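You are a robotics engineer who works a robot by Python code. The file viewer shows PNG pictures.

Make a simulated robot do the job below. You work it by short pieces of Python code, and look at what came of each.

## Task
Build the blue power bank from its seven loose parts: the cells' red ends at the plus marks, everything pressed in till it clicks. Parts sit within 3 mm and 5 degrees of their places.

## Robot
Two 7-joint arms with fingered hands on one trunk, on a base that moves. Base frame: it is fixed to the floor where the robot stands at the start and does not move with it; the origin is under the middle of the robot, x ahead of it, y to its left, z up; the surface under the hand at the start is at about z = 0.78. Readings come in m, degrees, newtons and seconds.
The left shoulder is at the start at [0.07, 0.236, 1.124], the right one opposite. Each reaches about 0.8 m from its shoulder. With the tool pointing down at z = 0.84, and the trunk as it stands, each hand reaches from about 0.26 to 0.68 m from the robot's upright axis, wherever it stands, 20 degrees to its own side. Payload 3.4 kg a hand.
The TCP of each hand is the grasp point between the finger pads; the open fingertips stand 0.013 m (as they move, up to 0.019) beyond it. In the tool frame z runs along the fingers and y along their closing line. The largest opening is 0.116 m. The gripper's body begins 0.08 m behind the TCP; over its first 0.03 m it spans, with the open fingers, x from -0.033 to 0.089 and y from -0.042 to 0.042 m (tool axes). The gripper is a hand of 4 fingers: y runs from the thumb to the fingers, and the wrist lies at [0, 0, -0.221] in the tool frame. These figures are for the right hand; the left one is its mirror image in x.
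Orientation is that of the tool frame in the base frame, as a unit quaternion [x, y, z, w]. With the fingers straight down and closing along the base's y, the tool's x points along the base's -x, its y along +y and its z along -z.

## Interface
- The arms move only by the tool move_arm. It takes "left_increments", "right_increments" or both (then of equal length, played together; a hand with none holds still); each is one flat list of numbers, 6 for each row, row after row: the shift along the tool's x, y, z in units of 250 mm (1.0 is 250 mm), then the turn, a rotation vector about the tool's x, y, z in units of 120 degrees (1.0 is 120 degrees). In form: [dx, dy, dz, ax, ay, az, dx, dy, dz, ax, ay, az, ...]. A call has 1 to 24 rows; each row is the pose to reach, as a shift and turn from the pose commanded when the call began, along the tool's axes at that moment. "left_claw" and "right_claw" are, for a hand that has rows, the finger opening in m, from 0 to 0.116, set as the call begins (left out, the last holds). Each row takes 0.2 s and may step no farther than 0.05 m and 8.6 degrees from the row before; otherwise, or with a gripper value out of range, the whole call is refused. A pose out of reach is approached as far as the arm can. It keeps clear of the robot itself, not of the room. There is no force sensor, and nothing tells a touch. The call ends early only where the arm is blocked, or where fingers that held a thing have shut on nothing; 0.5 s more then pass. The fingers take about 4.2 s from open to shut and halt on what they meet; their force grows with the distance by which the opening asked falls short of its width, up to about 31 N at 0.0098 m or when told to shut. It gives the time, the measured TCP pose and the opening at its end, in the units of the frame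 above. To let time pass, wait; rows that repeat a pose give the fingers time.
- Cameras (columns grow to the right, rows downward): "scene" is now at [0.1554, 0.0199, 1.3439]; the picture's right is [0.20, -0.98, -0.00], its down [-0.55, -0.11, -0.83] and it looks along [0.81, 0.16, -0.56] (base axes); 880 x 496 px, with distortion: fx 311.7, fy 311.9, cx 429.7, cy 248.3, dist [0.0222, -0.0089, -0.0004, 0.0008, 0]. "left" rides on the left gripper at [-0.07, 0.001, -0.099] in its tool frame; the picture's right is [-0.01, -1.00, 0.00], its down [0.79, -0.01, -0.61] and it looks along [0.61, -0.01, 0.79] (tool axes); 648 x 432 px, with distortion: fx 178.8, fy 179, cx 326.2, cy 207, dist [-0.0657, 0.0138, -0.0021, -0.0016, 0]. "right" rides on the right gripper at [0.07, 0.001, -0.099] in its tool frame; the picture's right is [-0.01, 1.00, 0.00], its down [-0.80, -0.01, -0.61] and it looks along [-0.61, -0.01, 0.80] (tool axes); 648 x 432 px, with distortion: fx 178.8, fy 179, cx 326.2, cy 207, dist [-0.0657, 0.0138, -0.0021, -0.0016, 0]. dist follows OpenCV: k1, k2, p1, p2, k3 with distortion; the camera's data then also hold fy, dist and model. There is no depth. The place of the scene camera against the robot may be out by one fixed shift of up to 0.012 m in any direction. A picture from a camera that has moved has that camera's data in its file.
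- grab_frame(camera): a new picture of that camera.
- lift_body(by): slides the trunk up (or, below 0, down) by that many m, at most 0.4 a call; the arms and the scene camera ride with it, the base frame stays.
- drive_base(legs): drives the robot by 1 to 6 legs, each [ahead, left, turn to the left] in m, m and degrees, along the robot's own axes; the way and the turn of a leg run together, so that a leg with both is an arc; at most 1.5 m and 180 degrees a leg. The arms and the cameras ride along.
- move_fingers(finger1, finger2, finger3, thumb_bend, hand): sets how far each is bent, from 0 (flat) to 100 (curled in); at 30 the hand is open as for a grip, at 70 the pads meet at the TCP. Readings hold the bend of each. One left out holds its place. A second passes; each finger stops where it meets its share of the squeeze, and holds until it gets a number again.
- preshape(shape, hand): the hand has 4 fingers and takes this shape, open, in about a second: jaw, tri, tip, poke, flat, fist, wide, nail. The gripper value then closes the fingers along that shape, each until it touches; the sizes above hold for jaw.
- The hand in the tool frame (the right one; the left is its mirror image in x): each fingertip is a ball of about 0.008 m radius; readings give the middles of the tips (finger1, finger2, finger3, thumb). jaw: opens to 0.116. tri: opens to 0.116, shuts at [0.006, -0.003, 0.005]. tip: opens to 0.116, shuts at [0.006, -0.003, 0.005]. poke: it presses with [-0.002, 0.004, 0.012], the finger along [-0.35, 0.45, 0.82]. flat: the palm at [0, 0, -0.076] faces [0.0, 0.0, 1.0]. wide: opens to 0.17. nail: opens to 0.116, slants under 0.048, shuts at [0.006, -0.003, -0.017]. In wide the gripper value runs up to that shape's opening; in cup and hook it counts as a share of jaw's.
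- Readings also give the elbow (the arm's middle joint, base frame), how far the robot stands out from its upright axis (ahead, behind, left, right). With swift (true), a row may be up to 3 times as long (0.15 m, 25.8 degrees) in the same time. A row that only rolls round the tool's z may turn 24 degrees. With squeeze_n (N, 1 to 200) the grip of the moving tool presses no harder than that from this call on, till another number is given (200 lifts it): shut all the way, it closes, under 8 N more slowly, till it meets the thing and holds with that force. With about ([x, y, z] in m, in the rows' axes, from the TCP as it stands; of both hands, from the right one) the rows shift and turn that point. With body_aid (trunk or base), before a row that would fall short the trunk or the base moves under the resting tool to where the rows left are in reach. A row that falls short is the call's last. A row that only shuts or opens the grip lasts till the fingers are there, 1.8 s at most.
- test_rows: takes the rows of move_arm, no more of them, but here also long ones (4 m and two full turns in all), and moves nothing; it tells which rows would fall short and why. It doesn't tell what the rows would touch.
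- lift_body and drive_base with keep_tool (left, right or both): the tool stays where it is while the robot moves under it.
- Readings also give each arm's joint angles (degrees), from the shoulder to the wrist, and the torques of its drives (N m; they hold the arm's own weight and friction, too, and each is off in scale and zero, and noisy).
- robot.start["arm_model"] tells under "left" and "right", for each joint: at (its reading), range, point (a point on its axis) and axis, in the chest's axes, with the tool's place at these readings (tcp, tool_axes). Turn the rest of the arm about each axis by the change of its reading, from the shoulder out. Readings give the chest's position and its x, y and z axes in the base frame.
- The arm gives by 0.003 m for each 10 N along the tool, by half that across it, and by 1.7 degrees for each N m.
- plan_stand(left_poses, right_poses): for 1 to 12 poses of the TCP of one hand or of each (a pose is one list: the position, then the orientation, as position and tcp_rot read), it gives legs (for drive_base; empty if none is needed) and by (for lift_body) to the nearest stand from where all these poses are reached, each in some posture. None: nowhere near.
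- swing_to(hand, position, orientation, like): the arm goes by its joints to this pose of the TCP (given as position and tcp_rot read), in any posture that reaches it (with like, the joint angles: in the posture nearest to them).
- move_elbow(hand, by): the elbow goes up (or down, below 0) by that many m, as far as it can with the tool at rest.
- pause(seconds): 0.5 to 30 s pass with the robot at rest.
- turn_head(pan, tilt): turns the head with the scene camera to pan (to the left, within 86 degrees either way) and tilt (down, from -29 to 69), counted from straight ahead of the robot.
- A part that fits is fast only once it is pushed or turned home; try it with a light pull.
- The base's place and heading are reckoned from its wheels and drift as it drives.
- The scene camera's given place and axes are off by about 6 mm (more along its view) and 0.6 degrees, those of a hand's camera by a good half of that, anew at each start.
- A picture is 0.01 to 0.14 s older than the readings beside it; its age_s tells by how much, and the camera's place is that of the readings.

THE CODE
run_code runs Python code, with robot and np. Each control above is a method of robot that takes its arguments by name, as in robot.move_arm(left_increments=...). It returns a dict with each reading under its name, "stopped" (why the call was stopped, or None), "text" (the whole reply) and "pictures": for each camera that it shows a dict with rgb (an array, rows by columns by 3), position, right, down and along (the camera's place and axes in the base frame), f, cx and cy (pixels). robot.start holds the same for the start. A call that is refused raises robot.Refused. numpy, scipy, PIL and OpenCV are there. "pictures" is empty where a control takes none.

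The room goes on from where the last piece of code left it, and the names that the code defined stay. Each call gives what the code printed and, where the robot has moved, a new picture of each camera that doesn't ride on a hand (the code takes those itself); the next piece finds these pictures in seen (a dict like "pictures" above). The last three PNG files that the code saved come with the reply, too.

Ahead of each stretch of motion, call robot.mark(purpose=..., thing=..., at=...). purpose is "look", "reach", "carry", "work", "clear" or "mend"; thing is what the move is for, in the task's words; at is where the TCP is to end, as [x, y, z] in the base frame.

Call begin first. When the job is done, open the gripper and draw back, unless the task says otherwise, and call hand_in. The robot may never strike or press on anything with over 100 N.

Request:
begin()

```text
The code runs in /workdir/runs/start0.
time_s: 0.0
left_position: [0.4319, 0.1737, 1.0005]
left_tcp_rot: [0.0, 1.0, 0.001, 0.001]
left_width: 0.1157
left_shape: jaw
left_bend: [30.0, 30.0, 30.0, 30.0]
left_fingertips: [[-0.0183, 0.0662, 0.005], [0.0189, 0.0664, 0.0056], [0.0181, -0.0667, 0.0046], [-0.0185, -0.0665, 0.0047]]
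left_joint angles: [77.9, 43.9, -57.7, 110.4, -90.2, 115.2, -26.0]
left_joint torques: [11.13, 0.73, 6.02, 0.27, -0.03, 0.0, -0.08]
left_elbow: [0.2828, 0.4086, 1.0922]
right_position: [0.5229, -0.2638, 0.9946]
right_tcp_rot: [0.0, 1.0, 0.001, 0.0]
right_width: 0.1161
right_shape: jaw
right_bend: [30.0, 30.0, 30.0, 30.0]
right_fingertips: [[0.0186, 0.0662, 0.005], [-0.0194, 0.0664, 0.0053], [-0.0188, -0.0657, 0.0052], [0.0192, -0.0659, 0.005]]
right_joint angles: [77.8, 43.8, -55.1, 86.3, -101.6, 115.2, 127.2]
right_joint torques: [13.23, 0.97, 4.65, 0.35, 0.15, -0.08, -0.06]
right_elbow: [0.2816, -0.4064, 1.0954]
trunk travel left (down, up): [-0.63, 0.31]
robot x, y, heading: [0.0042, 0.002, -0.0]
stands out: [0.573, 0.263, 0.482, 0.485]
chest position: [0.0035, -0.0002, 1.1229]
chest axes: [[1.0, 0.0, -0.003], [0.0, 1.0, 0.0002], [0.003, -0.0002, 1.0]]
head pan, tilt: [11.3, 34.1]
at 0 s; pictures: scene
```

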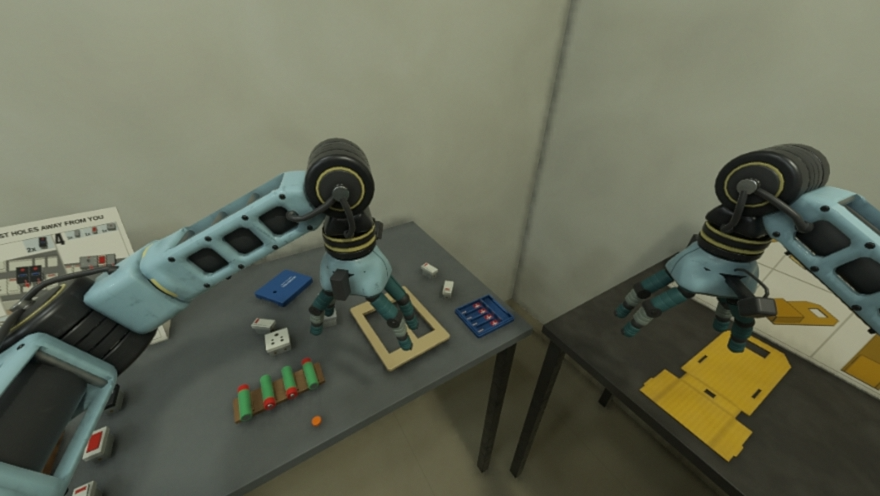

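```python
import numpy as np, cv2
from PIL import Image
print(robot.start.keys())
print(robot.start['arm_model'])
P={}
for c in ['scene','left','right']:
    r=robot.grab_frame(camera=c)
    p=r['pictures'][c]; P[c]=p
    print(c,{k:v for k,v in p.items() if k!='rgb'})
    im=Image.fromarray(p['rgb']); im=im.resize((im.width*2,im.height*2),Image.LANCZOS); im.save(c+'.png')
```

```text
dict_keys(['stopped', 'text', 'time_s', 'left_position', 'left_tcp_rot', 'left_width', 'left_shape', 'left_bend', 'left_fingertips', 'left_joint angles', 'left_joint torques', 'left_elbow', 'right_position', 'right_tcp_rot', 'right_width', 'right_shape', 'right_bend', 'right_fingertips', 'right_joint angles', 'right_joint torques', 'right_elbow', 'trunk travel left (down, up)', 'robot x, y, heading', 'stands out', 'chest position', 'chest axes', 'head pan, tilt', 'pictures', 'arm_model'])
{'left': {'at': [77.92, 43.93, -57.71, 110.43, -90.24, 115.21, -26.03], 'range': [[-66.0, 170.0], [-23.0, 147.0], [-147.0, 147.0], [2.0, 144.0], [-164.0, 164.0], [-115.0, 115.0], [-172.0, 172.0]], 'point': [[0.0666, 0.1694, 0.0003], [0.0666, 0.2363, 0.0003], [0.1244, 0.2932, -0.012], [0.2789, 0.4086, -0.0289], [0.3431, 0.3422, 0.0127], [0.4246, 0.1745, 0.1012], [0.4249, 0.1745, 0.0462]], 'axis': [[0.0, -1.0, 0.0002], [0.2063, 0.0002, 0.9785], [-0.7047, -0.6937, 0.1487], [0.1882, -0.3849, -0.9036], [-0.395, 0.8126, -0.4285], [0.8984, 0.4392, 0.0047], [-0.0054, 0.0004, 1.0]], 'slides': [False, False, False, False, False, False, False], 'tcp': [0.4258, 0.1744, -0.1203], 'tool_axes': [[-1.0, -0.0004, -0.0054], [-0.0004, 1.0, -0.0004], [0.0054, -0.0004, -1.0]]}, 'right': {'at': [77.77, 43.78, -55.12, 86.34, -101.63, 115.24, 127.2], 'range': [[-66.0, 170.0], [-23.0, 147.0], [-147.0, 147.0], [2.0, 144.0], [-164.0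, 164.0], [-115.0, 115.0], [-172.0, 172.0]], 'point': [[0.0666, -0.169, 0.0003], [0.0666, -0.2359, 0.0003], [0.1245, -0.2927, -0.012], [0.279, -0.4081, -0.0282], [0.3678, -0.3759, 0.0084], [0.516, -0.263, 0.0971], [0.5163, -0.263, 0.0421]], 'axis': [[0.0, -1.0, 0.0002], [-0.2089, -0.0002, -0.9779], [0.7061, -0.6919, -0.1507], [-0.2155, -0.4127, 0.885], [0.7182, 0.5471, 0.43], [-0.6046, 0.7965, -0.0036], [0.0052, -0.0005, -1.0]], 'slides': [False, False, False, False, False, False, False], 'tcp': [0.5171, -0.2631, -0.1243], 'tool_axes': [[-1.0, 0.0, -0.0052], [0.0, 1.0, -0.0005], [0.0052, -0.0005, -1.0]]}}
scene {'position': array([0.1554, 0.0199, 1.3439]), 'right': array([ 1.958e-01, -9.806e-01, -8.000e-04]), 'down': array([-0.5526, -0.1097, -0.8262]), 'along': array([ 0.8101,  0.1622, -0.5634]), 'f': 311.7, 'cx': 429.7, 'cy': 248.3, 'fy': 311.9, 'dist': array([ 0.0222, -0.0089, -0.0004,  0.0008,  0.    ]), 'model': 'radial', 'age_s': 0.108}
left {'position': array([0.5018, 0.1752, 1.0999]), 'right': array([ 1.14e-02, -1.00e+00, -2.00e-04]), 'down': array([-0.7937, -0.0093,  0.6084]), 'along': array([-0.6083, -0.0068, -0.7937]), 'f': 178.8, 'cx': 326.2, 'cy': 207.0, 'fy': 179.0, 'dist': array([-0.0657,  0.0138, -0.0021, -0.0016,  0.    ]), 'model': 'radial', 'age_s': 0.122}
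right {'position': array([ 0.4525, -0.2614,  1.0956]), 'right': array([8.1e-03, 1.0e+00, 7.0e-04]), 'down': array([ 0.7948, -0.0069,  0.6069]), 'along': array([ 0.6069, -0.0044, -0.7948]), 'f': 178.8, 'cx': 326.2, 'cy': 207.0, 'fy': 179.0, 'dist': array([-0.0657,  0.0138, -0.0021, -0.0016,  0.    ]), 'model': 'radial', 'age_s': 0.119}
at 0 s; pictures: scene.png, left.png, right.png
```

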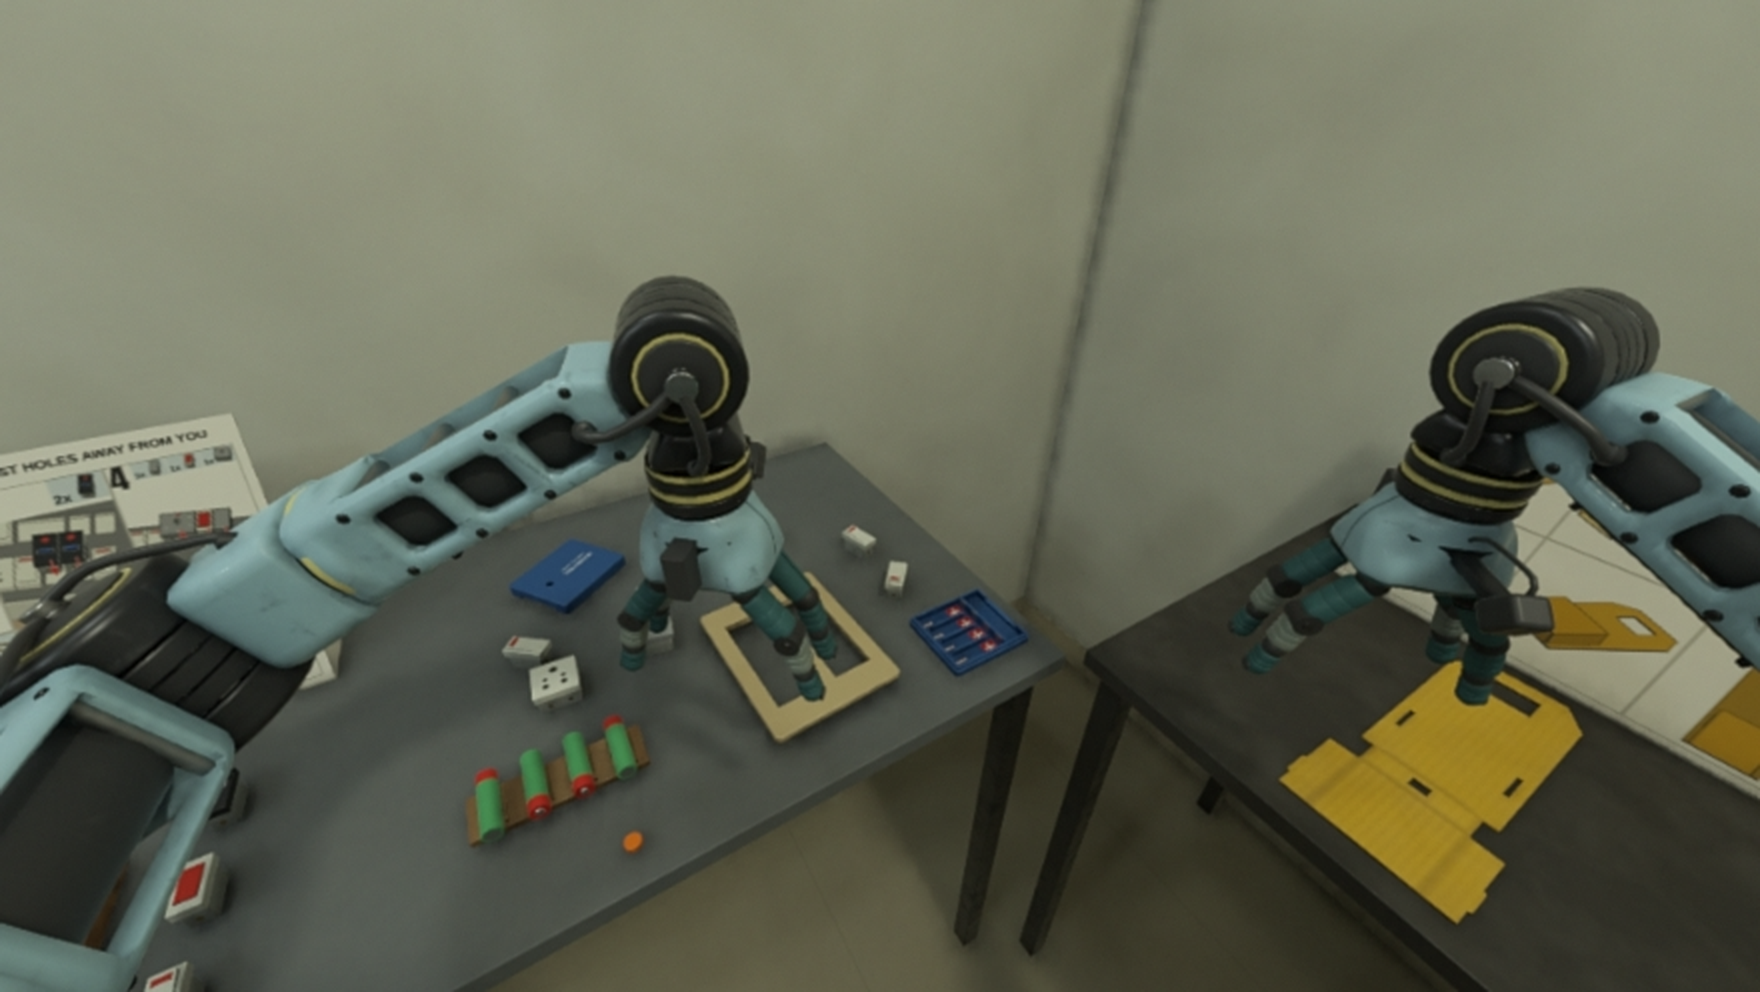

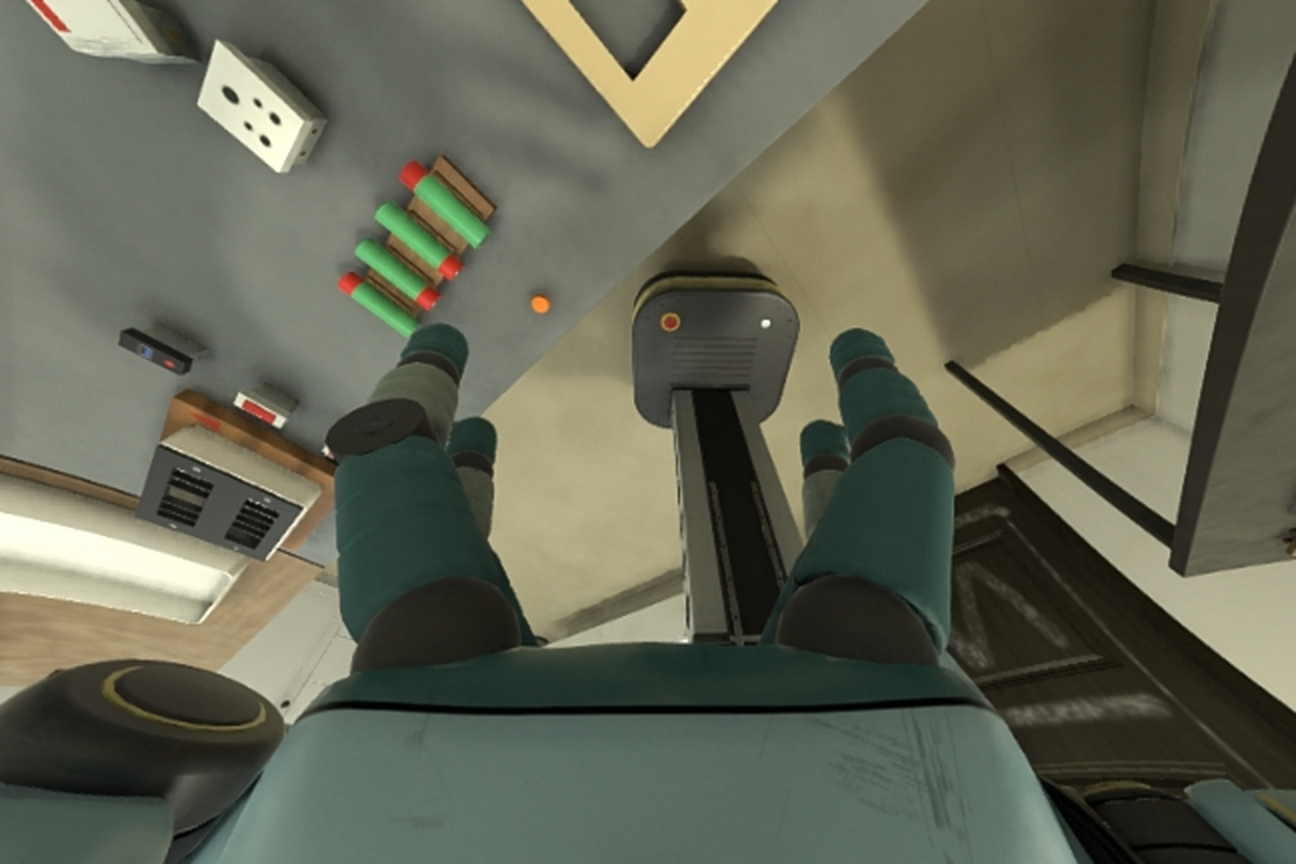

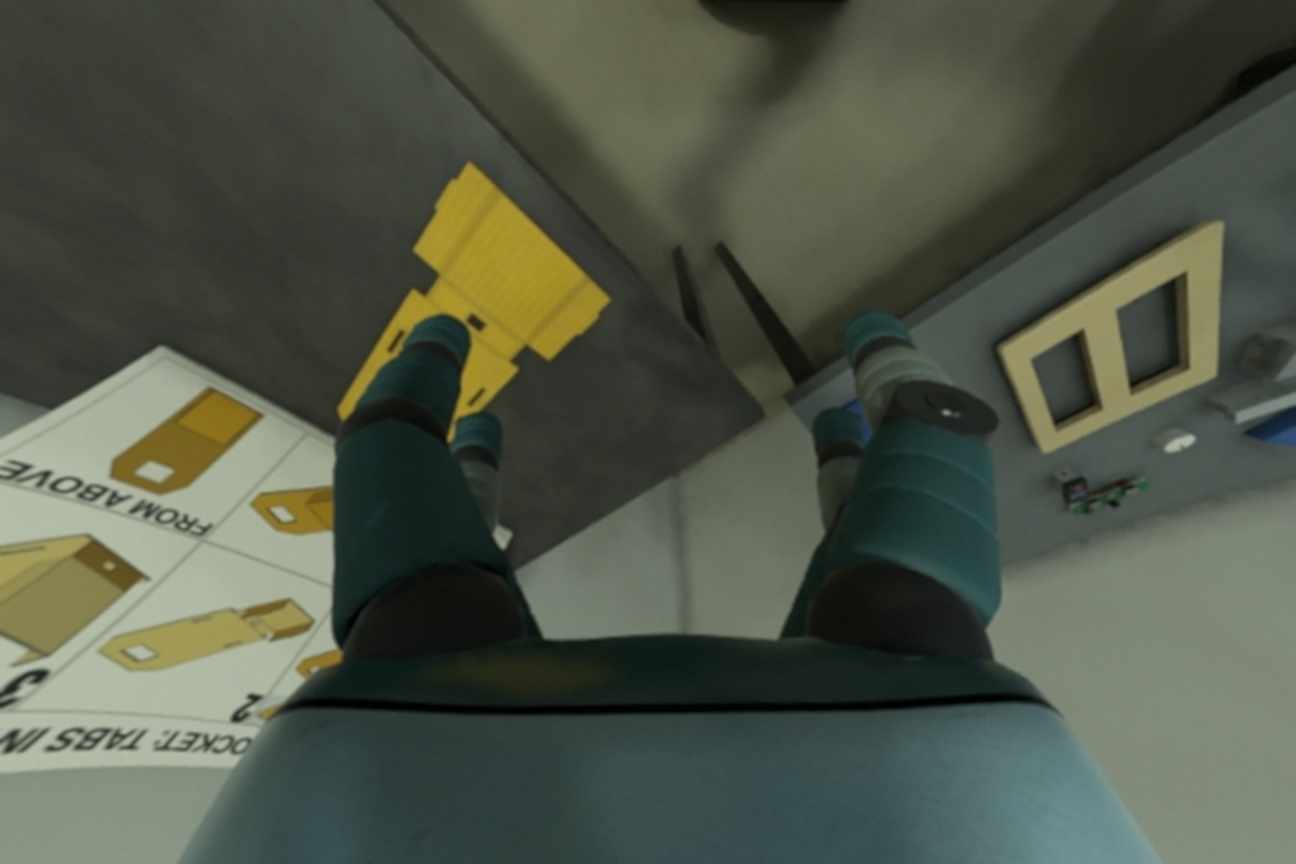

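```python
def crop(p,x0,y0,x1,y1,s,name):
    a=p['rgb'] if isinstance(p,dict) else p
    im=Image.fromarray(a[y0:y1,x0:x1]); im=im.resize((int(im.width*s),int(im.height*s)),Image.BICUBIC); im.save(name)
crop(P['scene'],400,240,540,360,9,'a.png')
crop(P['scene'],220,250,400,440,6,'b.png')
crop(P['right'],480,90,648,290,6,'c.png')
```

```text
at 0 s; pictures: a.png, b.png, c.png
```

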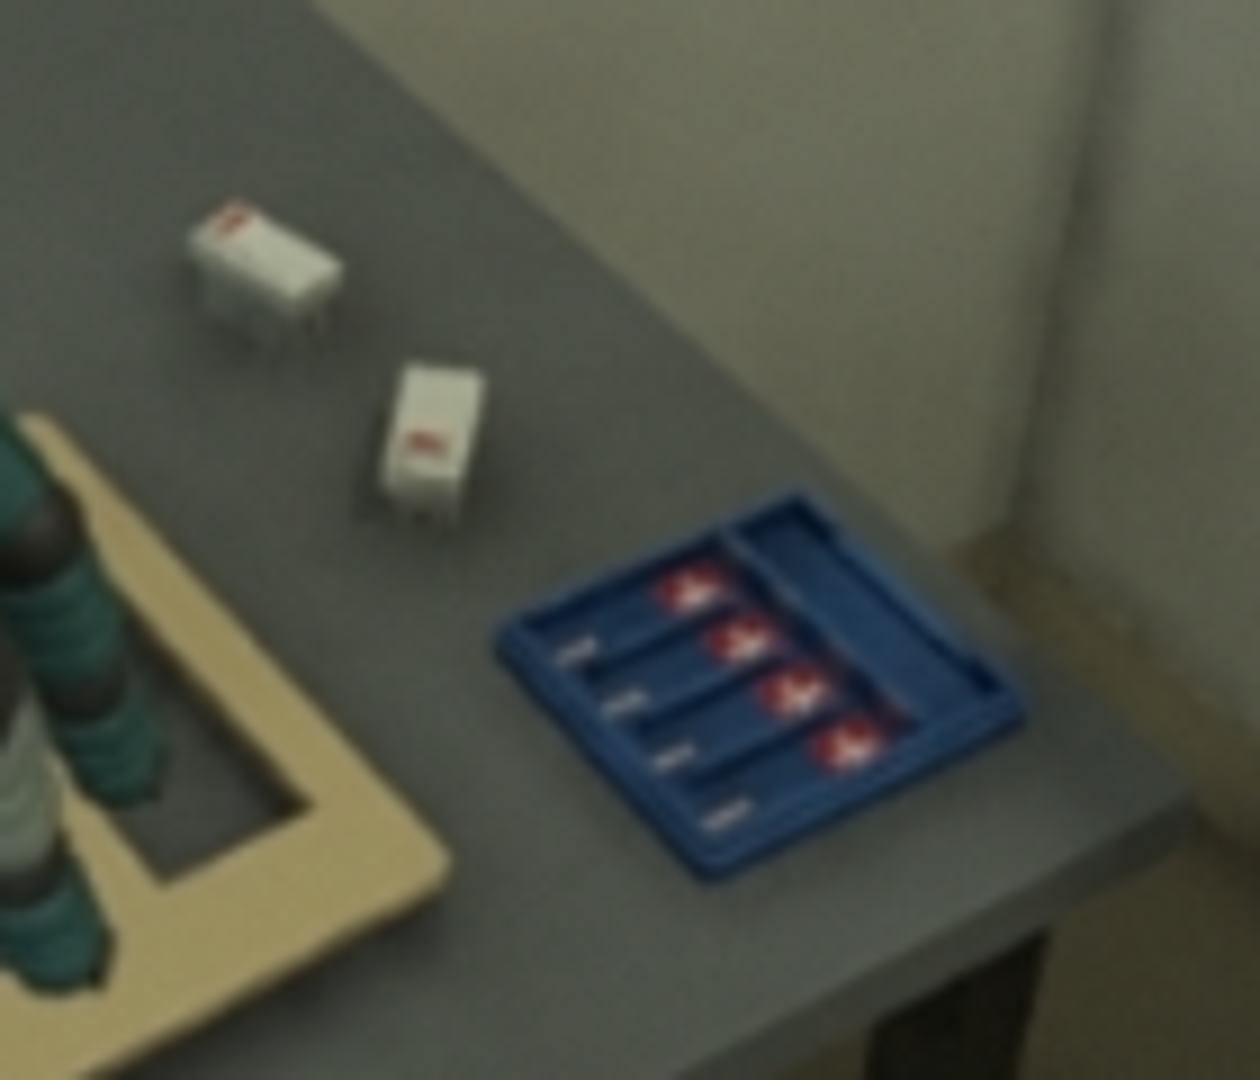

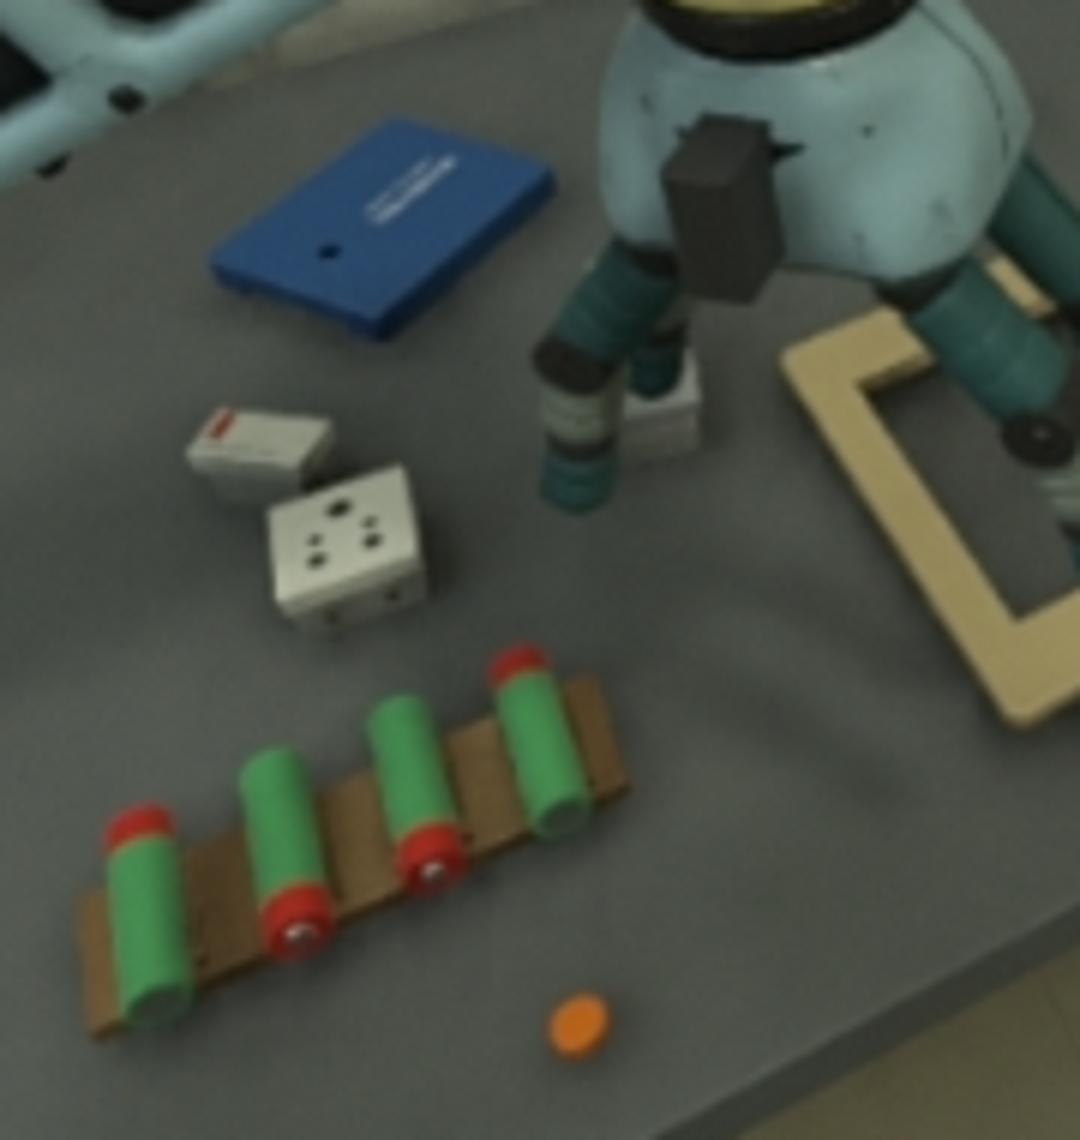

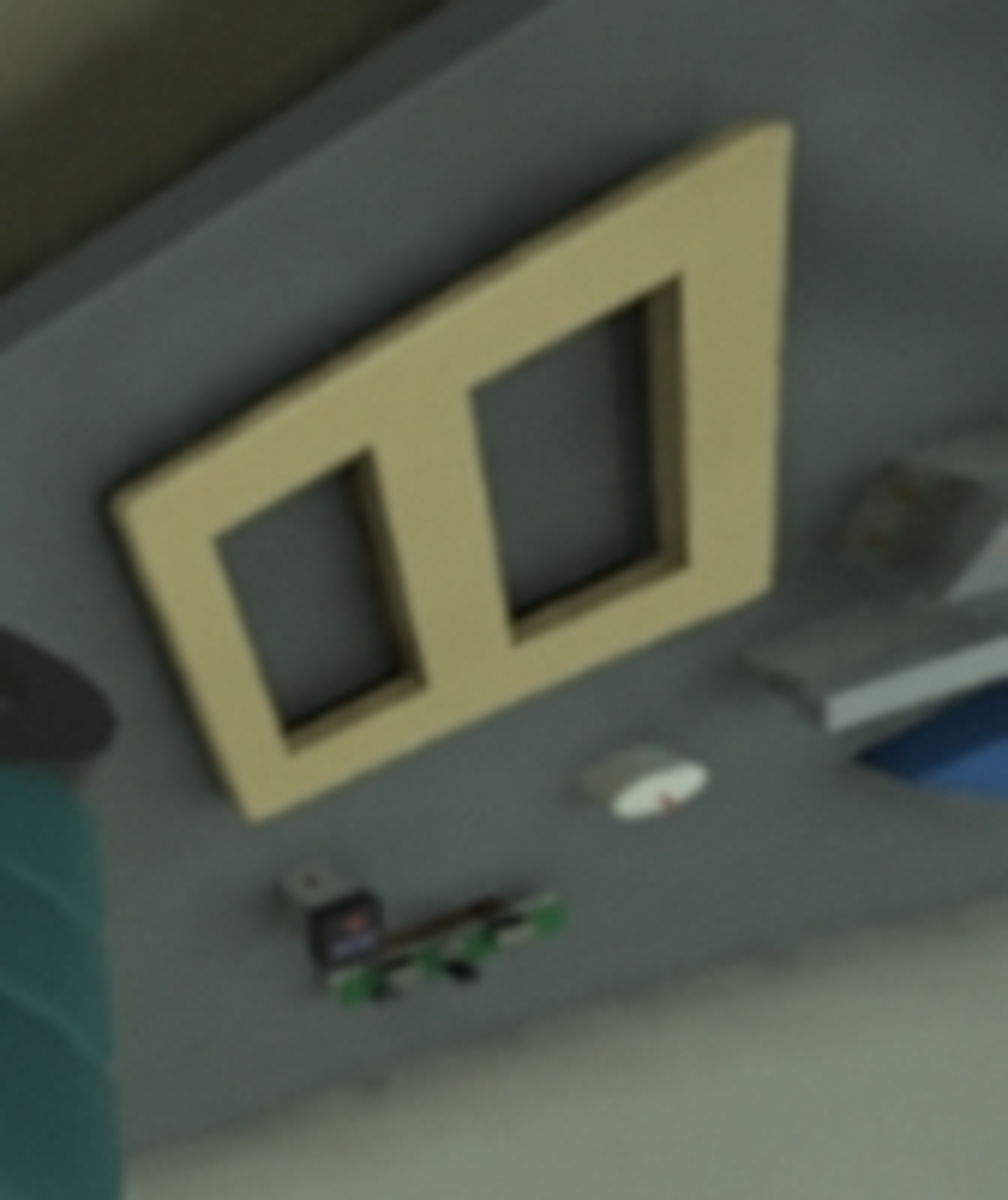

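```python
from scipy.spatial.transform import Rotation as Rot, Slerp
np.set_printoptions(precision=4,suppress=True,linewidth=150)
def Kof(p): return np.array([[p['f'],0,p['cx']],[0,p.get('fy',p['f']),p['cy']],[0,0,1.]])
def Rof(p):
    M=np.stack([p['right'],p['down'],p['along']],1); U,_,Vt=np.linalg.svd(M); return U@Vt
def ray(p,u,v):
    n=cv2.undistortPointsIter(np.array([[[u,v]]],float),Kof(p),np.array(p['dist']),None,None,(cv2.TERM_CRITERIA_COUNT|cv2.TERM_CRITERIA_EPS,100,1e-9))[0,0]
    d=Rof(p)@np.array([n[0],n[1],1]); return d/np.linalg.norm(d)
def onz(p,u,v,z):
    d=ray(p,u,v); o=np.array(p['position']); return o+d*(z-o[2])/d[2]
def proj(p,X):
    X=np.atleast_2d(np.array(X,float)); c=(X-p['position'])@Rof(p)
    x=c[:,0]/c[:,2]; y=c[:,1]/c[:,2]; k1,k2,p1,p2,k3=p['dist']; r2=x*x+y*y
    g=1+k1*r2+k2*r2*r2+k3*r2**3
    xd=x*g+2*p1*x*y+p2*(r2+2*x*x); yd=y*g+p1*(r2+2*y*y)+2*p2*x*y
    return np.stack([p['f']*xd+p['cx'],p['fy']*yd+p['cy']],1)
def tri(obs):
    A=np.zeros((3,3));b=np.zeros(3)
    for p,u,v in obs:
        d=ray(p,u,v);M=np.eye(3)-np.outer(d,d);A+=M;b+=M@p['position']
    X=np.linalg.solve(A,b)
    return X,[np.round(proj(p,X)[0]-[u,v],1) for p,u,v in obs]
S=P['scene'];L=P['left'];R=P['right']
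print('button',tri([(S,316.3,420.7),(L,270,151.5)]))
print('frame corner',tri([(S,390,370),(L,325,73),(R,611.5,110.5)]))
for n,(u,v,z) in dict(c1=(455,310,.795),c2=(488.5,294,.795),c3=(514,317.5,.795),c4=(478.5,336,.795),tc=(532,328,.78),t2=(412,221,.78),t3=(228,495,.78),lid=(284,287,.79),cell1=(244,402,.8),cell4=(310,374,.8),rt=(543,327,.78),rt2=(743,495,.78),leg=(483,471,0),leg2=(515,475,0)).items():
    print(n,onz(S,u,v,z))
print('pcb',onz(R,536,254,.795),onz(R,573,242,.795))
def ortho(p,x0,x1,y0,y1,z,res,ang=0,c=(0,0)):
    xs=np.arange(x1,x0,-res); ys=np.arange(y1,y0,-res)
    Y,X=np.meshgrid(ys,xs)
    a=np.radians(ang); Xw=c[0]+X*np.cos(a)-Y*np.sin(a); Yw=c[1]+X*np.sin(a)+Y*np.cos(a)
    W=np.stack([Xw.ravel(),Yw.ravel(),np.full(X.size,z)],1)
    uv=proj(p,W); dep=(W-p['position'])@p['along']; uv[dep<0.01]=-10
    uv=uv.reshape(X.shape+(2,)).astype(np.float32)
    return cv2.remap(p['rgb'],uv[...,0],uv[...,1],cv2.INTER_CUBIC)
Image.fromarray(ortho(S,0,1.1,-0.5,0.9,0.78,0.001)).save('a.png')
```

```text
button (array([0.3903, 0.269 , 0.796 ]), [array([-1.7, -0.3]), array([ 1.6, -0.4])])
frame corner (array([0.4994, 0.1726, 0.8074]), [array([-2.6,  0.4]), array([3. , 2.9]), array([-4.5,  4. ])])
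c1 [0.6968 0.066  0.795 ]
c2 [ 0.7698 -0.011   0.795 ]
c3 [ 0.7    -0.0731  0.795 ]
c4 [0.6286 0.0049 0.795 ]
tc [ 0.6897 -0.1157  0.78  ]
t2 [1.1285 0.2811 0.78  ]
t3 [0.2731 0.3484 0.78  ]
lid [0.6971 0.524  0.79  ]
cell1 [0.3941 0.4071 0.8   ]
cell4 [0.4677 0.3198 0.8   ]
rt [ 0.6979 -0.141   0.78  ]
rt2 [ 0.4224 -0.3972  0.78  ]
leg [ 0.6844 -0.0751  0.    ]
leg2 [ 0.6951 -0.1913  0.    ]
pcb [0.8637 0.3546 0.795 ] [0.8132 0.423  0.795 ]
at 0 s; pictures: a.png
```

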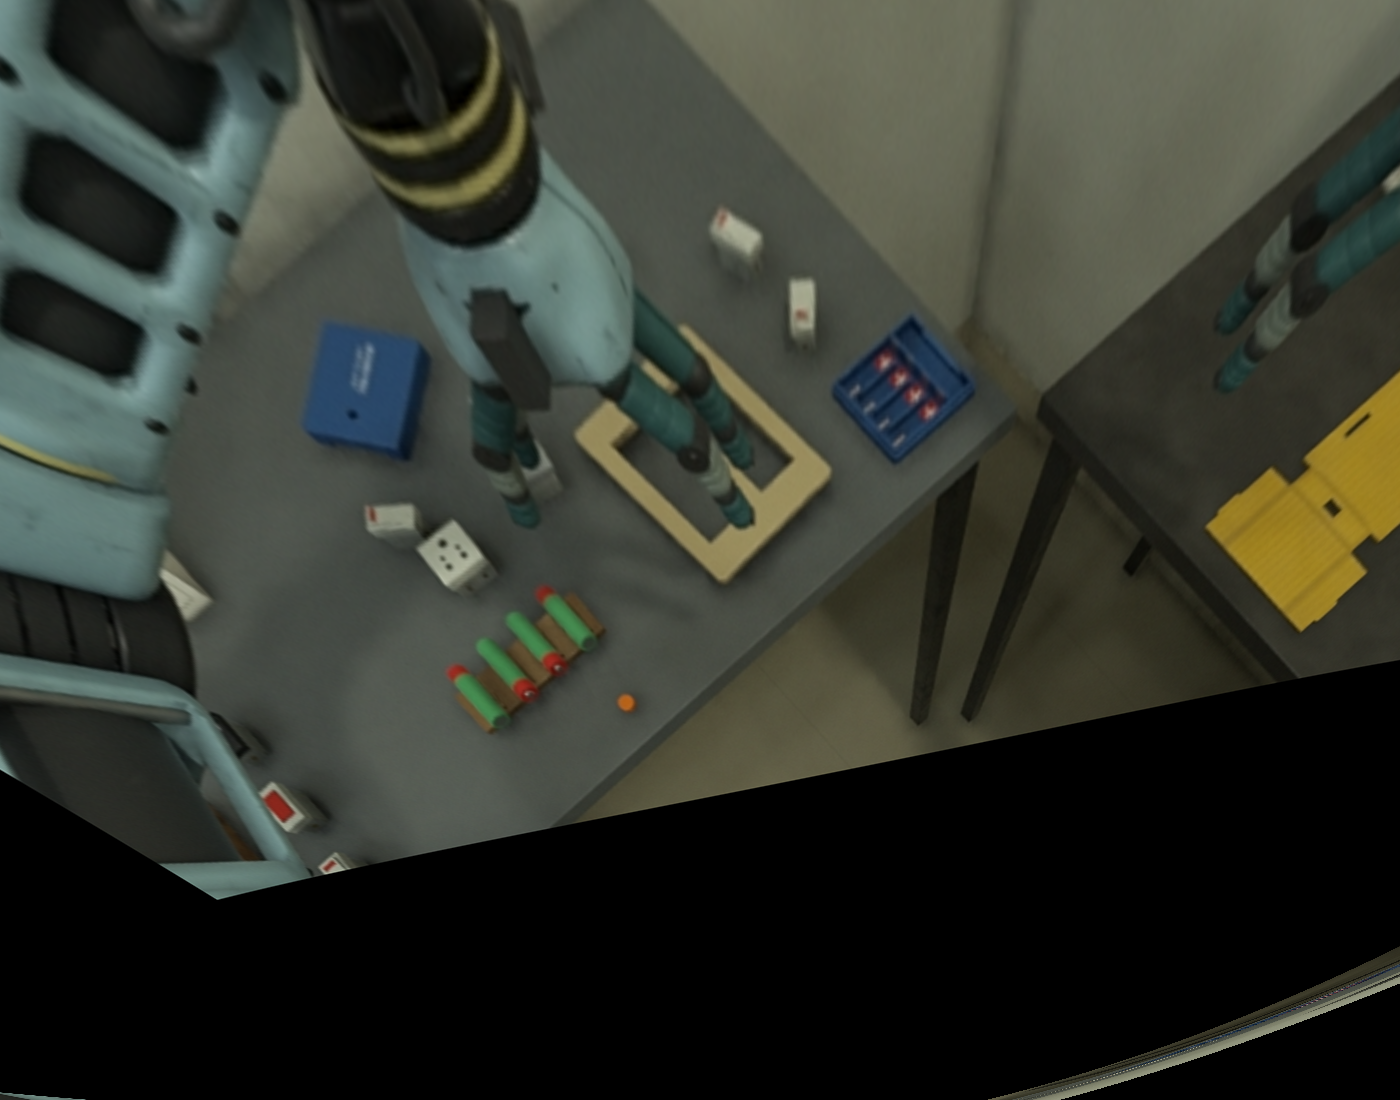

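```python
R0=Rot.from_quat([0,1,0,0])
def Ryaw(psi): return Rot.from_euler('z',psi,degrees=True)*R0
def pose(p,psi): return list(map(float,p))+list(map(float,Ryaw(psi).as_quat()))
for z in [0.0,0.2,0.3]:
    print(z,[onz(L,u,v,z) for u,v in [(357,136),(357,146),(316,165),(400,162),(336,195),(374,195),(325,210)]])
allp=[pose([.70,0,.80],43),pose([.394,.407,.80],131),pose([.468,.32,.80],131),pose([.42,.38,.80],-49),pose([.70,.524,.80],-11),pose([.84,.39,.80],37),pose([.39,.27,.80],43)]
print(robot.plan_stand(left_poses=allp)['text'])
print(robot.plan_stand(left_poses=allp[:4])['text'])
AM=robot.start['arm_model']
def fk(q,h='left',full=False):
    m=AM[h]; Rm=np.eye(3); t=np.zeros(3); pts=[]
    for i in range(7):
        a=np.array(m['axis'][i]);a=a/np.linalg.norm(a); p=np.array(m['point'][i])
        pts.append(Rm@p+t)
        Ri=Rot.from_rotvec(a*np.radians(q[i]-m['at'][i])).as_matrix()
        t=t+Rm@(p-Ri@p); Rm=Rm@Ri
    T=np.array(m['tool_axes']).T
    if full: return Rm@np.array(m['tcp'])+t,Rm@T,np.array(pts)
    return Rm@np.array(m['tcp'])+t,Rm@T
from scipy.optimize import least_squares
def ik(p,Rt,stand,h='left',q0=None):
    x,y,hd,dz=stand
    Rb=Rot.from_euler('z',hd,degrees=True).as_matrix()
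    pc=Rb.T@(np.array(p)-[x,y,1.123+dz]); Rc=Rb.T@Rt.as_matrix()
    rg=np.array(AM[h]['range']); mid=rg.mean(1); half=(rg[:,1]-rg[:,0])/2
    def f(q):
        a,b=fk(q,h); return np.r_[(a-pc)*100,Rot.from_matrix(b@Rc.T).as_rotvec()*20,0.1*((q-mid)/half)**4]
    best=None
    for j7 in [-100,60]:
        q=np.array([60,45,-58,90,-80,80,j7.__float__()]) if q0 is None else np.array(q0,float)
        s=least_squares(f,np.clip(q,rg[:,0]+1,rg[:,1]-1),bounds=(rg[:,0],rg[:,1]),max_nfev=60)
        if best is None or s.cost<best.cost: best=s
    q=best.x; e=np.linalg.norm(best.fun[:6])
    el=Rb@fk(q,h,True)[2][3]+[x,y,1.123+dz]
    return np.round(q),round(e,2),np.round(el,2)
for st in [(0.15,0,0,0),(0.28,-0.02,0,0.05),(0.3,0.0,15,0.05)]:
    print(st)
    for p in allp: print(p[:3],ik(p[:3],Rot.from_quat(p[3:]),st))
```

```text
0.0 [array([ 0.1961, -0.013 ,  0.    ]), array([ 0.1357, -0.0196, -0.    ]), array([0.0059, 0.2368, 0.    ]), array([ 0.0366, -0.3163,  0.    ]), array([-0.229 ,  0.0948,  0.    ]), array([-0.2254, -0.1873,  0.    ]), array([-0.3709,  0.1749,  0.    ])]
0.2 [array([0.2517, 0.0212, 0.2   ]), array([0.2022, 0.0158, 0.2   ]), array([0.0961, 0.2256, 0.2   ]), array([ 0.1212, -0.2269,  0.2   ]), array([-0.0961,  0.1094,  0.2   ]), array([-0.0932, -0.1214,  0.2   ]), array([-0.2122,  0.1749,  0.2   ])]
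0.3 [array([0.2795, 0.0383, 0.3   ]), array([0.2355, 0.0335, 0.3   ]), array([0.1411, 0.22  , 0.3   ]), array([ 0.1635, -0.1822,  0.3   ]), array([-0.0297,  0.1167,  0.3   ]), array([-0.0271, -0.0884,  0.3   ]), array([-0.1329,  0.175 ,  0.3   ])]
legs: [[0.3, 0.0, 0.0], [0.0, 0.0, -30.0]]
by: 0.1
legs: [[0.225, -0.075, 0.0]]
by: 0.0
(0.15, 0, 0, 0)
[0.7, 0.0, 0.8] (array([ 81.,   1., -96.,  50., -93.,  80.,   3.]), np.float64(0.0), array([0.49, 0.21, 1.08]))
[0.394, 0.407, 0.8] (array([ 35., 116., -71., 137., -98.,  53.,  69.]), np.float64(0.0), array([0.17, 0.49, 1.21]))
[0.468, 0.32, 0.8] (array([  34.,   89.,  -56.,  133., -106.,   75.,   87.]), np.float64(0.0), array([0.25, 0.51, 1.11]))
[0.42, 0.38, 0.8] (array([  23.,  111.,  -55.,  136.,  -99.,   55., -103.]), np.float64(0.0), array([0.2, 0.5, 1.2]))
[0.7, 0.524, 0.8] (array([  77.,   46.,  -88.,   31.,  -88.,   79., -117.]), np.float64(0.0), array([0.42, 0.41, 1.08]))
[0.84, 0.39, 0.8] (array([  81.,   20., -100.,   11.,  -80.,   69.,  -61.]), np.float64(4.79), array([0.48, 0.3 , 1.08]))
[0.39, 0.27, 0.8] (array([ -23.,   67.,   -1.,  144., -119.,   96.,    2.]), np.float64(2.18), array([0.2 , 0.49, 1.01]))
(0.28, -0.02, 0, 0.05)
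[0.7, 0.0, 0.8] (array([  76.,   19., -101.,   92., -104.,   75.,   30.]), np.float64(0.0), array([0.61, 0.28, 1.11]))
[0.394, 0.407, 0.8] (array([  25.,  127.,  -95.,  141., -124.,   26.,   74.]), np.float64(0.0), array([0.28, 0.45, 1.3 ]))
[0.468, 0.32, 0.8] (array([ -17.,  119.,  -41.,  144., -126.,   33.,  107.]), np.float64(1.1), array([0.4 , 0.46, 1.28]))
[0.42, 0.38, 0.8] (array([  26.,  123.,  -90.,  144., -126.,   33.,  -98.]), np.float64(0.0), array([0.29, 0.46, 1.29]))
[0.7, 0.524, 0.8] (array([  55.,   78.,  -75.,   75.,  -92.,   69., -104.]), np.float64(0.0), array([0.42, 0.48, 1.13]))
[0.84, 0.39, 0.8] (array([ 72.,  46., -88.,  52., -93.,  74., -47.]), np.float64(0.0), array([0.55, 0.39, 1.11]))
[0.39, 0.27, 0.8] (array([ -45.,  124.,  -32.,  144., -156.,   23.,   50.]), np.float64(5.75), array([0.46, 0.45, 1.25]))
(0.3, 0.0, 15, 0.05)
[0.7, 0.0, 0.8] (array([  73.,   -4., -100.,   76., -105.,   78.,   21.]), np.float64(0.0), array([0.56, 0.26, 1.09]))
[0.394, 0.407, 0.8] (array([  22.,  113.,  -75.,  143., -121.,   44.,   73.]), np.float64(0.0), array([0.21, 0.49, 1.25]))
[0.468, 0.32, 0.8] (array([  28.,   86.,  -68.,  144., -126.,   71.,   89.]), np.float64(0.0), array([0.26, 0.52, 1.14]))
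[0.42, 0.38, 0.8] (array([   1.,  109.,  -51.,  144., -123.,   47.,  -96.]), np.float64(0.03), array([0.25, 0.51, 1.24]))
[0.7, 0.524, 0.8] (array([  70.,   56.,  -88.,   69.,  -95.,   73., -102.]), np.float64(0.0), array([0.41, 0.49, 1.11]))
[0.84, 0.39, 0.8] (array([ 74.,  13., -89.,  24., -94.,  75., -56.]), np.float64(0.0), array([0.55, 0.35, 1.1 ]))
[0.39, 0.27, 0.8] (array([ -37.,   43.,  -10.,  144., -148.,  101.,  -22.]), np.float64(4.76), array([0.16, 0.4 , 0.99]))
at 0 s; pictures: scene
```

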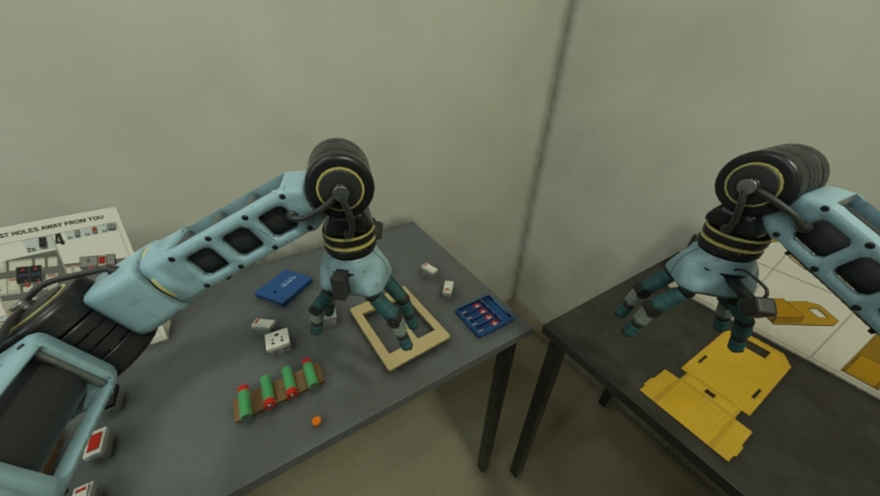

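```python
print('sheet',onz(R,82,173,.78),onz(R,255,268,.78),onz(S,684,297,.78),onz(S,879,400,.78))
print('yellow',tri([(S,641,389),(R,305,149.5)]),tri([(S,729,461),(R,235,81)]))
print('right table leg',onz(L,474,182,0),onz(L,557,135,0),onz(L,590,287,.78))
print('wall corner',onz(S,515,303,0))
for st in [(0.29,-0.115,0,0.05),(0.29,-0.115,0,0.0),(0.27,-0.10,0,0.06)]:
    print(st)
    for p in allp: print(p[:3],ik(p[:3],Rot.from_quat(p[3:]),st),ik(np.add(p[:3],[0,0,.08]),Rot.from_quat(p[3:]),st)[1])
```

```text
sheet [ 0.6026 -0.7677  0.78  ] [ 0.9278 -0.4838  0.78  ] [ 0.8748 -0.5057  0.78  ] [ 0.6363 -0.7365  0.78  ]
yellow (array([ 0.557 , -0.2963,  0.8029]), [array([0.8, 0.8]), array([0.6, 0.7])]) (array([ 0.4577, -0.3871,  0.8008]), [array([0.2, 0.1]), array([0.2, 0.1])])
right table leg [-0.1015 -0.9124  0.    ] [ 0.2427 -1.2919  0.    ] [-0.1341 -0.877   0.78  ]
wall corner [ 1.6107 -0.2165  0.    ]
(0.29, -0.115, 0, 0.05)
[0.7, 0.0, 0.8] (array([  74.,   38.,  -99.,  106., -108.,   76.,   24.]), np.float64(0.0), array([0.58, 0.27, 1.11])) 0.0
[0.394, 0.407, 0.8] (array([  6., 128., -86., 123., -63.,  10.,  16.]), np.float64(0.0), array([0.34, 0.35, 1.32])) 0.0
[0.468, 0.32, 0.8] (array([  23.,  121.,  -80.,  135., -109.,   33.,   69.]), np.float64(0.0), array([0.32, 0.37, 1.28])) 0.0
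[0.42, 0.38, 0.8] (array([  12.,  127.,  -84.,  128.,  -90.,   17., -135.]), np.float64(0.0), array([0.33, 0.36, 1.31])) 0.0
[0.7, 0.524, 0.8] (array([  57.,   72.,  -76.,   48.,  -86.,   71., -127.]), np.float64(0.0), array([0.45, 0.37, 1.12])) 0.0
[0.84, 0.39, 0.8] (array([ 71.,  43., -85.,  28., -89.,  74., -68.]), np.float64(0.0), array([0.57, 0.29, 1.1 ])) 0.0
[0.39, 0.27, 0.8] (array([   1.,  125.,  -82.,  144., -150.,   18.,   20.]), np.float64(1.51), array([0.36, 0.36, 1.31])) 4.56
(0.29, -0.115, 0, 0.0)
[0.7, 0.0, 0.8] (array([  83.,   39., -100.,  110., -101.,   78.,   25.]), np.float64(0.0), array([0.58, 0.27, 1.09])) 0.0
[0.394, 0.407, 0.8] (array([ 17., 138., -89., 128., -61.,  21.,  11.]), np.float64(0.0), array([0.3 , 0.32, 1.3 ])) 1.7
[0.468, 0.32, 0.8] (array([ 40., 130., -85., 141., -98.,  44.,  57.]), np.float64(0.0), array([0.26, 0.35, 1.24])) 0.39
[0.42, 0.38, 0.8] (array([  35.,  137.,  -91.,  133.,  -85.,   34., -147.]), np.float64(0.0), array([0.25, 0.33, 1.27])) 0.77
[0.7, 0.524, 0.8] (array([  66.,   77.,  -79.,   55.,  -87.,   76., -124.]), np.float64(0.0), array([0.44, 0.38, 1.09])) 0.0
[0.84, 0.39, 0.8] (array([ 78.,  49., -89.,  40., -89.,  79., -63.]), np.float64(0.0), array([0.55, 0.31, 1.08])) 0.0
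[0.39, 0.27, 0.8] (array([  6., 138., -82., 144., -80.,  12., -50.]), np.float64(3.67), array([0.34, 0.33, 1.31])) 5.68
(0.27, -0.1, 0, 0.06)
[0.7, 0.0, 0.8] (array([  73.,   33.,  -99.,   99., -107.,   75.,   22.]), np.float64(0.0), array([0.57, 0.26, 1.11])) 0.0
[0.394, 0.407, 0.8] (array([  8., 125., -83., 125., -85.,  14.,  40.]), np.float64(0.0), array([0.32, 0.38, 1.32])) 0.0
[0.468, 0.32, 0.8] (array([  20.,  115.,  -75.,  134., -112.,   36.,   75.]), np.float64(0.0), array([0.31, 0.4 , 1.27])) 0.0
[0.42, 0.38, 0.8] (array([   8.,  124.,  -78.,  128.,  -99.,   18., -122.]), np.float64(0.0), array([0.33, 0.38, 1.31])) 0.0
[0.7, 0.524, 0.8] (array([  59.,   68.,  -78.,   45.,  -86.,   70., -126.]), np.float64(0.0), array([0.45, 0.38, 1.12])) 0.0
[0.84, 0.39, 0.8] (array([ 71.,  32., -82.,  12., -92.,  73., -74.]), np.float64(0.45), array([0.57, 0.26, 1.11])) 0.0
[0.39, 0.27, 0.8] (array([ -10.,  122.,  -68.,  144., -153.,   22.,   29.]), np.float64(1.42), array([0.37, 0.38, 1.3 ])) 4.82
at 0 s; pictures: none, as the robot has not moved
```

```python
for st in [(0.24,-0.11,15,0.0),(0.24,-0.11,15,0.05),(0.32,-0.04,15,0.05)]:
    print(st)
    for p in allp: print(p[:3],ik(p[:3],Rot.from_quat(p[3:]),st),ik(np.add(p[:3],[0,0,.08]),Rot.from_quat(p[3:]),st)[:2])
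```

```text
(0.24, -0.11, 15, 0.0)
[0.7, 0.0, 0.8] (array([  83.,    9., -100.,   77.,  -94.,   78.,    7.]), np.float64(0.0), array([0.5 , 0.22, 1.09])) (array([  96.,   10., -101.,   81.,  -82.,   81.,    7.]), np.float64(0.0))
[0.394, 0.407, 0.8] (array([ 31., 112., -64., 123., -89.,  54.,  42.]), np.float64(0.0), array([0.15, 0.38, 1.2 ])) (array([ 47., 118., -63., 127., -82.,  69.,  38.]), np.float64(0.0))
[0.468, 0.32, 0.8] (array([   1.,   94.,  -24.,  127., -101.,   70.,   64.]), np.float64(0.0), array([0.2 , 0.41, 1.13])) (array([ 15., 104., -25., 131., -86.,  74.,  62.]), np.float64(0.0))
[0.42, 0.38, 0.8] (array([  18.,  109.,  -50.,  125.,  -91.,   55., -130.]), np.float64(0.0), array([0.17, 0.39, 1.2 ])) (array([  42.,  113.,  -56.,  129.,  -83.,   71., -134.]), np.float64(0.0))
[0.7, 0.524, 0.8] (array([  80.,   31.,  -96.,   11.,  -81.,   75., -136.]), np.float64(1.93), array([0.45, 0.31, 1.08])) (array([  88.,   31.,  -96.,   11.,  -84.,   84., -136.]), np.float64(1.36))
[0.84, 0.39, 0.8] (array([ 80.,  14., -94.,  11., -87.,  69., -70.]), np.float64(5.25), array([0.49, 0.24, 1.08])) (array([ 88.,  14., -94.,  11., -87.,  77., -71.]), np.float64(4.67))
[0.39, 0.27, 0.8] (array([  -4.,  117.,  -33.,  144., -101.,   47.,  -11.]), np.float64(0.77), array([0.21, 0.39, 1.23])) (array([ 18., 122., -35., 144., -76.,  60., -28.]), np.float64(2.3))
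(0.24, -0.11, 15, 0.05)
[0.7, 0.0, 0.8] (array([  76.,    8.,  -99.,   72., -100.,   76.,    5.]), np.float64(0.0), array([0.5 , 0.21, 1.1 ])) (array([  88.,   10., -100.,   79.,  -90.,   79.,    7.]), np.float64(0.0))
[0.394, 0.407, 0.8] (array([ 13., 107., -55., 118., -94.,  46.,  45.]), np.float64(0.0), array([0.18, 0.4 , 1.23])) (array([ 39., 115., -65., 125., -87.,  60.,  40.]), np.float64(0.0))
[0.468, 0.32, 0.8] (array([  34.,   87.,  -63.,  123., -109.,   67.,   65.]), np.float64(0.0), array([0.2 , 0.41, 1.15])) (array([  9.,  98., -27., 129., -95.,  71.,  64.]), np.float64(0.0))
[0.42, 0.38, 0.8] (array([   7.,  103.,  -46.,  120.,  -98.,   51., -127.]), np.float64(0.0), array([0.19, 0.4 , 1.22])) (array([  30.,  111.,  -55.,  127.,  -89.,   61., -132.]), np.float64(0.0))
[0.7, 0.524, 0.8] (array([  74.,   30.,  -91.,   11.,  -84.,   69., -136.]), np.float64(2.66), array([0.45, 0.31, 1.1 ])) (array([  82.,   31.,  -94.,   11.,  -84.,   79., -136.]), np.float64(1.63))
[0.84, 0.39, 0.8] (array([ 76.,  14., -98.,  11., -83.,  63., -70.]), np.float64(6.0), array([0.49, 0.24, 1.1 ])) (array([ 83.,  14., -95.,  11., -86.,  72., -70.]), np.float64(4.95))
[0.39, 0.27, 0.8] (array([  10.,  101.,  -53.,  141., -119.,   56.,   -8.]), np.float64(0.0), array([0.18, 0.4 , 1.2 ])) (array([  3., 121., -33., 144., -90.,  50., -19.]), np.float64(1.57))
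(0.32, -0.04, 15, 0.05)
[0.7, 0.0, 0.8] (array([  75.,    5., -102.,   88., -104.,   77.,   24.]), np.float64(0.0), array([0.58, 0.27, 1.1 ])) (array([  89.,    6., -102.,   94.,  -92.,   78.,   27.]), np.float64(0.0))
[0.394, 0.407, 0.8] (array([  23.,  118.,  -79.,  138., -114.,   37.,   61.]), np.float64(0.0), array([0.22, 0.44, 1.27])) (array([ 33., 133., -74., 144., -89.,  45.,  42.]), np.float64(0.64))
[0.468, 0.32, 0.8] (array([   2.,   99.,  -46.,  143., -122.,   58.,   85.]), np.float64(0.0), array([0.27, 0.47, 1.2 ])) (array([ -2., 117., -27., 144., -89.,  53.,  72.]), np.float64(2.51))
[0.42, 0.38, 0.8] (array([  15.,  114.,  -68.,  140., -117.,   41., -109.]), np.float64(0.0), array([0.24, 0.45, 1.26])) (array([  17.,  131.,  -57.,  144.,  -85.,   41., -130.]), np.float64(1.54))
[0.7, 0.524, 0.8] (array([  69.,   59.,  -86.,   66.,  -94.,   72., -109.]), np.float64(0.0), array([0.42, 0.46, 1.12])) (array([  82.,   63.,  -91.,   73.,  -91.,   81., -106.]), np.float64(0.0))
[0.84, 0.39, 0.8] (array([ 74.,  22., -90.,  33., -93.,  75., -56.]), np.float64(0.0), array([0.55, 0.34, 1.1 ])) (array([ 84.,  29., -95.,  46., -88.,  81., -51.]), np.float64(0.0))
[0.39, 0.27, 0.8] (array([ -45.,  118.,  -17.,  144., -129.,   36.,   16.]), np.float64(4.63), array([0.36, 0.47, 1.24])) (array([ -9., 122., -31., 144., -79.,  46., -26.]), np.float64(8.23))
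at 0 s; pictures: none, as the robot has not moved
```

```python
import pickle,os
LOG=[]
def show(r):
    print('t',r['time_s'],'stopped',r['stopped'],'pos',r['left_position'],'rot',r['left_tcp_rot'],'w',r['left_width'])
    print('  q',r['left_joint angles'],'tq',r['left_joint torques']); print('  tips',r['left_fingertips'],'bend',r['left_bend'])
robot.mark(purpose='reach',thing='cells and case of the power bank',at=[0.60,0.162,1.0])
r=robot.drive_base(legs=[[0.209,-0.146,15]]); print(r['text'])
robot.mark(purpose='look',thing='parts of the power bank',at=list(r['left_position']))
r=robot.turn_head(pan=30,tilt=54); show(r); last=r
PIC={}
def snap(name,cams=('scene','left','right'),n=1):
    out={}
    for c in cams:
        acc=[]
        for i in range(n):
            rr=robot.grab_frame(camera=c); p=dict(rr['pictures'][c]); acc.append(p['rgb'].astype(np.float32))
        p['rgb']=np.clip(np.mean(acc,0)+.5,0,255).astype(np.uint8); out[c]=p
    out['r']={k:v for k,v in last.items() if k!='pictures'}
    PIC[name]=out; return out
o=snap('A0',n=3)
crop(o['scene'],0,0,880,496,2,'a.png');crop(o['left'],0,0,648,432,2,'b.png');crop(o['right'],0,0,648,432,2,'c.png')
```

```text
time_s: 2.5
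left_position: [0.5976, 0.1593, 1.0006]
left_tcp_rot: [-0.126, 0.992, 0.0, 0.0]
left_width: 0.1157
left_shape: jaw
left_bend: [30.0, 30.0, 30.0, 30.0]
left_fingertips: [[-0.0183, 0.0662, 0.005], [0.0189, 0.0664, 0.0056], [0.0181, -0.0667, 0.0046], [-0.0185, -0.0665, 0.0047]]
left_joint angles: [77.9, 43.9, -57.7, 110.4, -90.2, 115.2, -26.0]
left_joint torques: [10.63, 1.13, 5.88, -0.02, -0.11, -0.04, -0.11]
left_elbow: [0.3947, 0.3467, 1.0938]
right_position: [0.7946, -0.2415, 0.9962]
right_tcp_rot: [-0.125, 0.992, 0.0, -0.001]
right_width: 0.1161
right_shape: jaw
right_bend: [30.0, 30.0, 30.0, 30.0]
right_fingertips: [[0.0186, 0.0662, 0.005], [-0.0194, 0.0664, 0.0053], [-0.0188, -0.0657, 0.0052], [0.0192, -0.0659, 0.005]]
right_joint angles: [77.8, 43.8, -55.1, 86.3, -101.6, 115.3, 127.1]
right_joint torques: [12.85, 0.89, 4.74, -0.16, 0.05, -0.1, -0.11]
right_elbow: [0.5973, -0.4424, 1.094]
trunk travel left (down, up): [-0.63, 0.31]
robot x, y, heading: [0.2194, -0.1188, 14.6]
stands out: [0.573, 0.263, 0.482, 0.485]
chest position: [0.2257, -0.1156, 1.1241]
chest axes: [[0.9685, 0.249, -0.0026], [-0.249, 0.9685, 0.0], [0.0025, 0.0006, 1.0]]
head pan, tilt: [11.3, 34.1]
t 3.7 stopped None pos [0.5978, 0.1591, 1.0007] rot [-0.126, 0.992, 0.0, 0.0] w 0.1157
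  q [77.9, 43.9, -57.7, 110.4, -90.2, 115.2, -26.0] tq [11.07, 0.61, 6.04, 0.15, -0.04, -0.01, -0.06]
  tips [[-0.0183, 0.0662, 0.005], [0.0189, 0.0664, 0.0056], [0.0181, -0.0667, 0.0046], [-0.0185, -0.0665, 0.0047]] bend [30.0, 30.0, 30.0, 30.0]
at 4 s; pictures: scene, a.png, b.png, c.png
```

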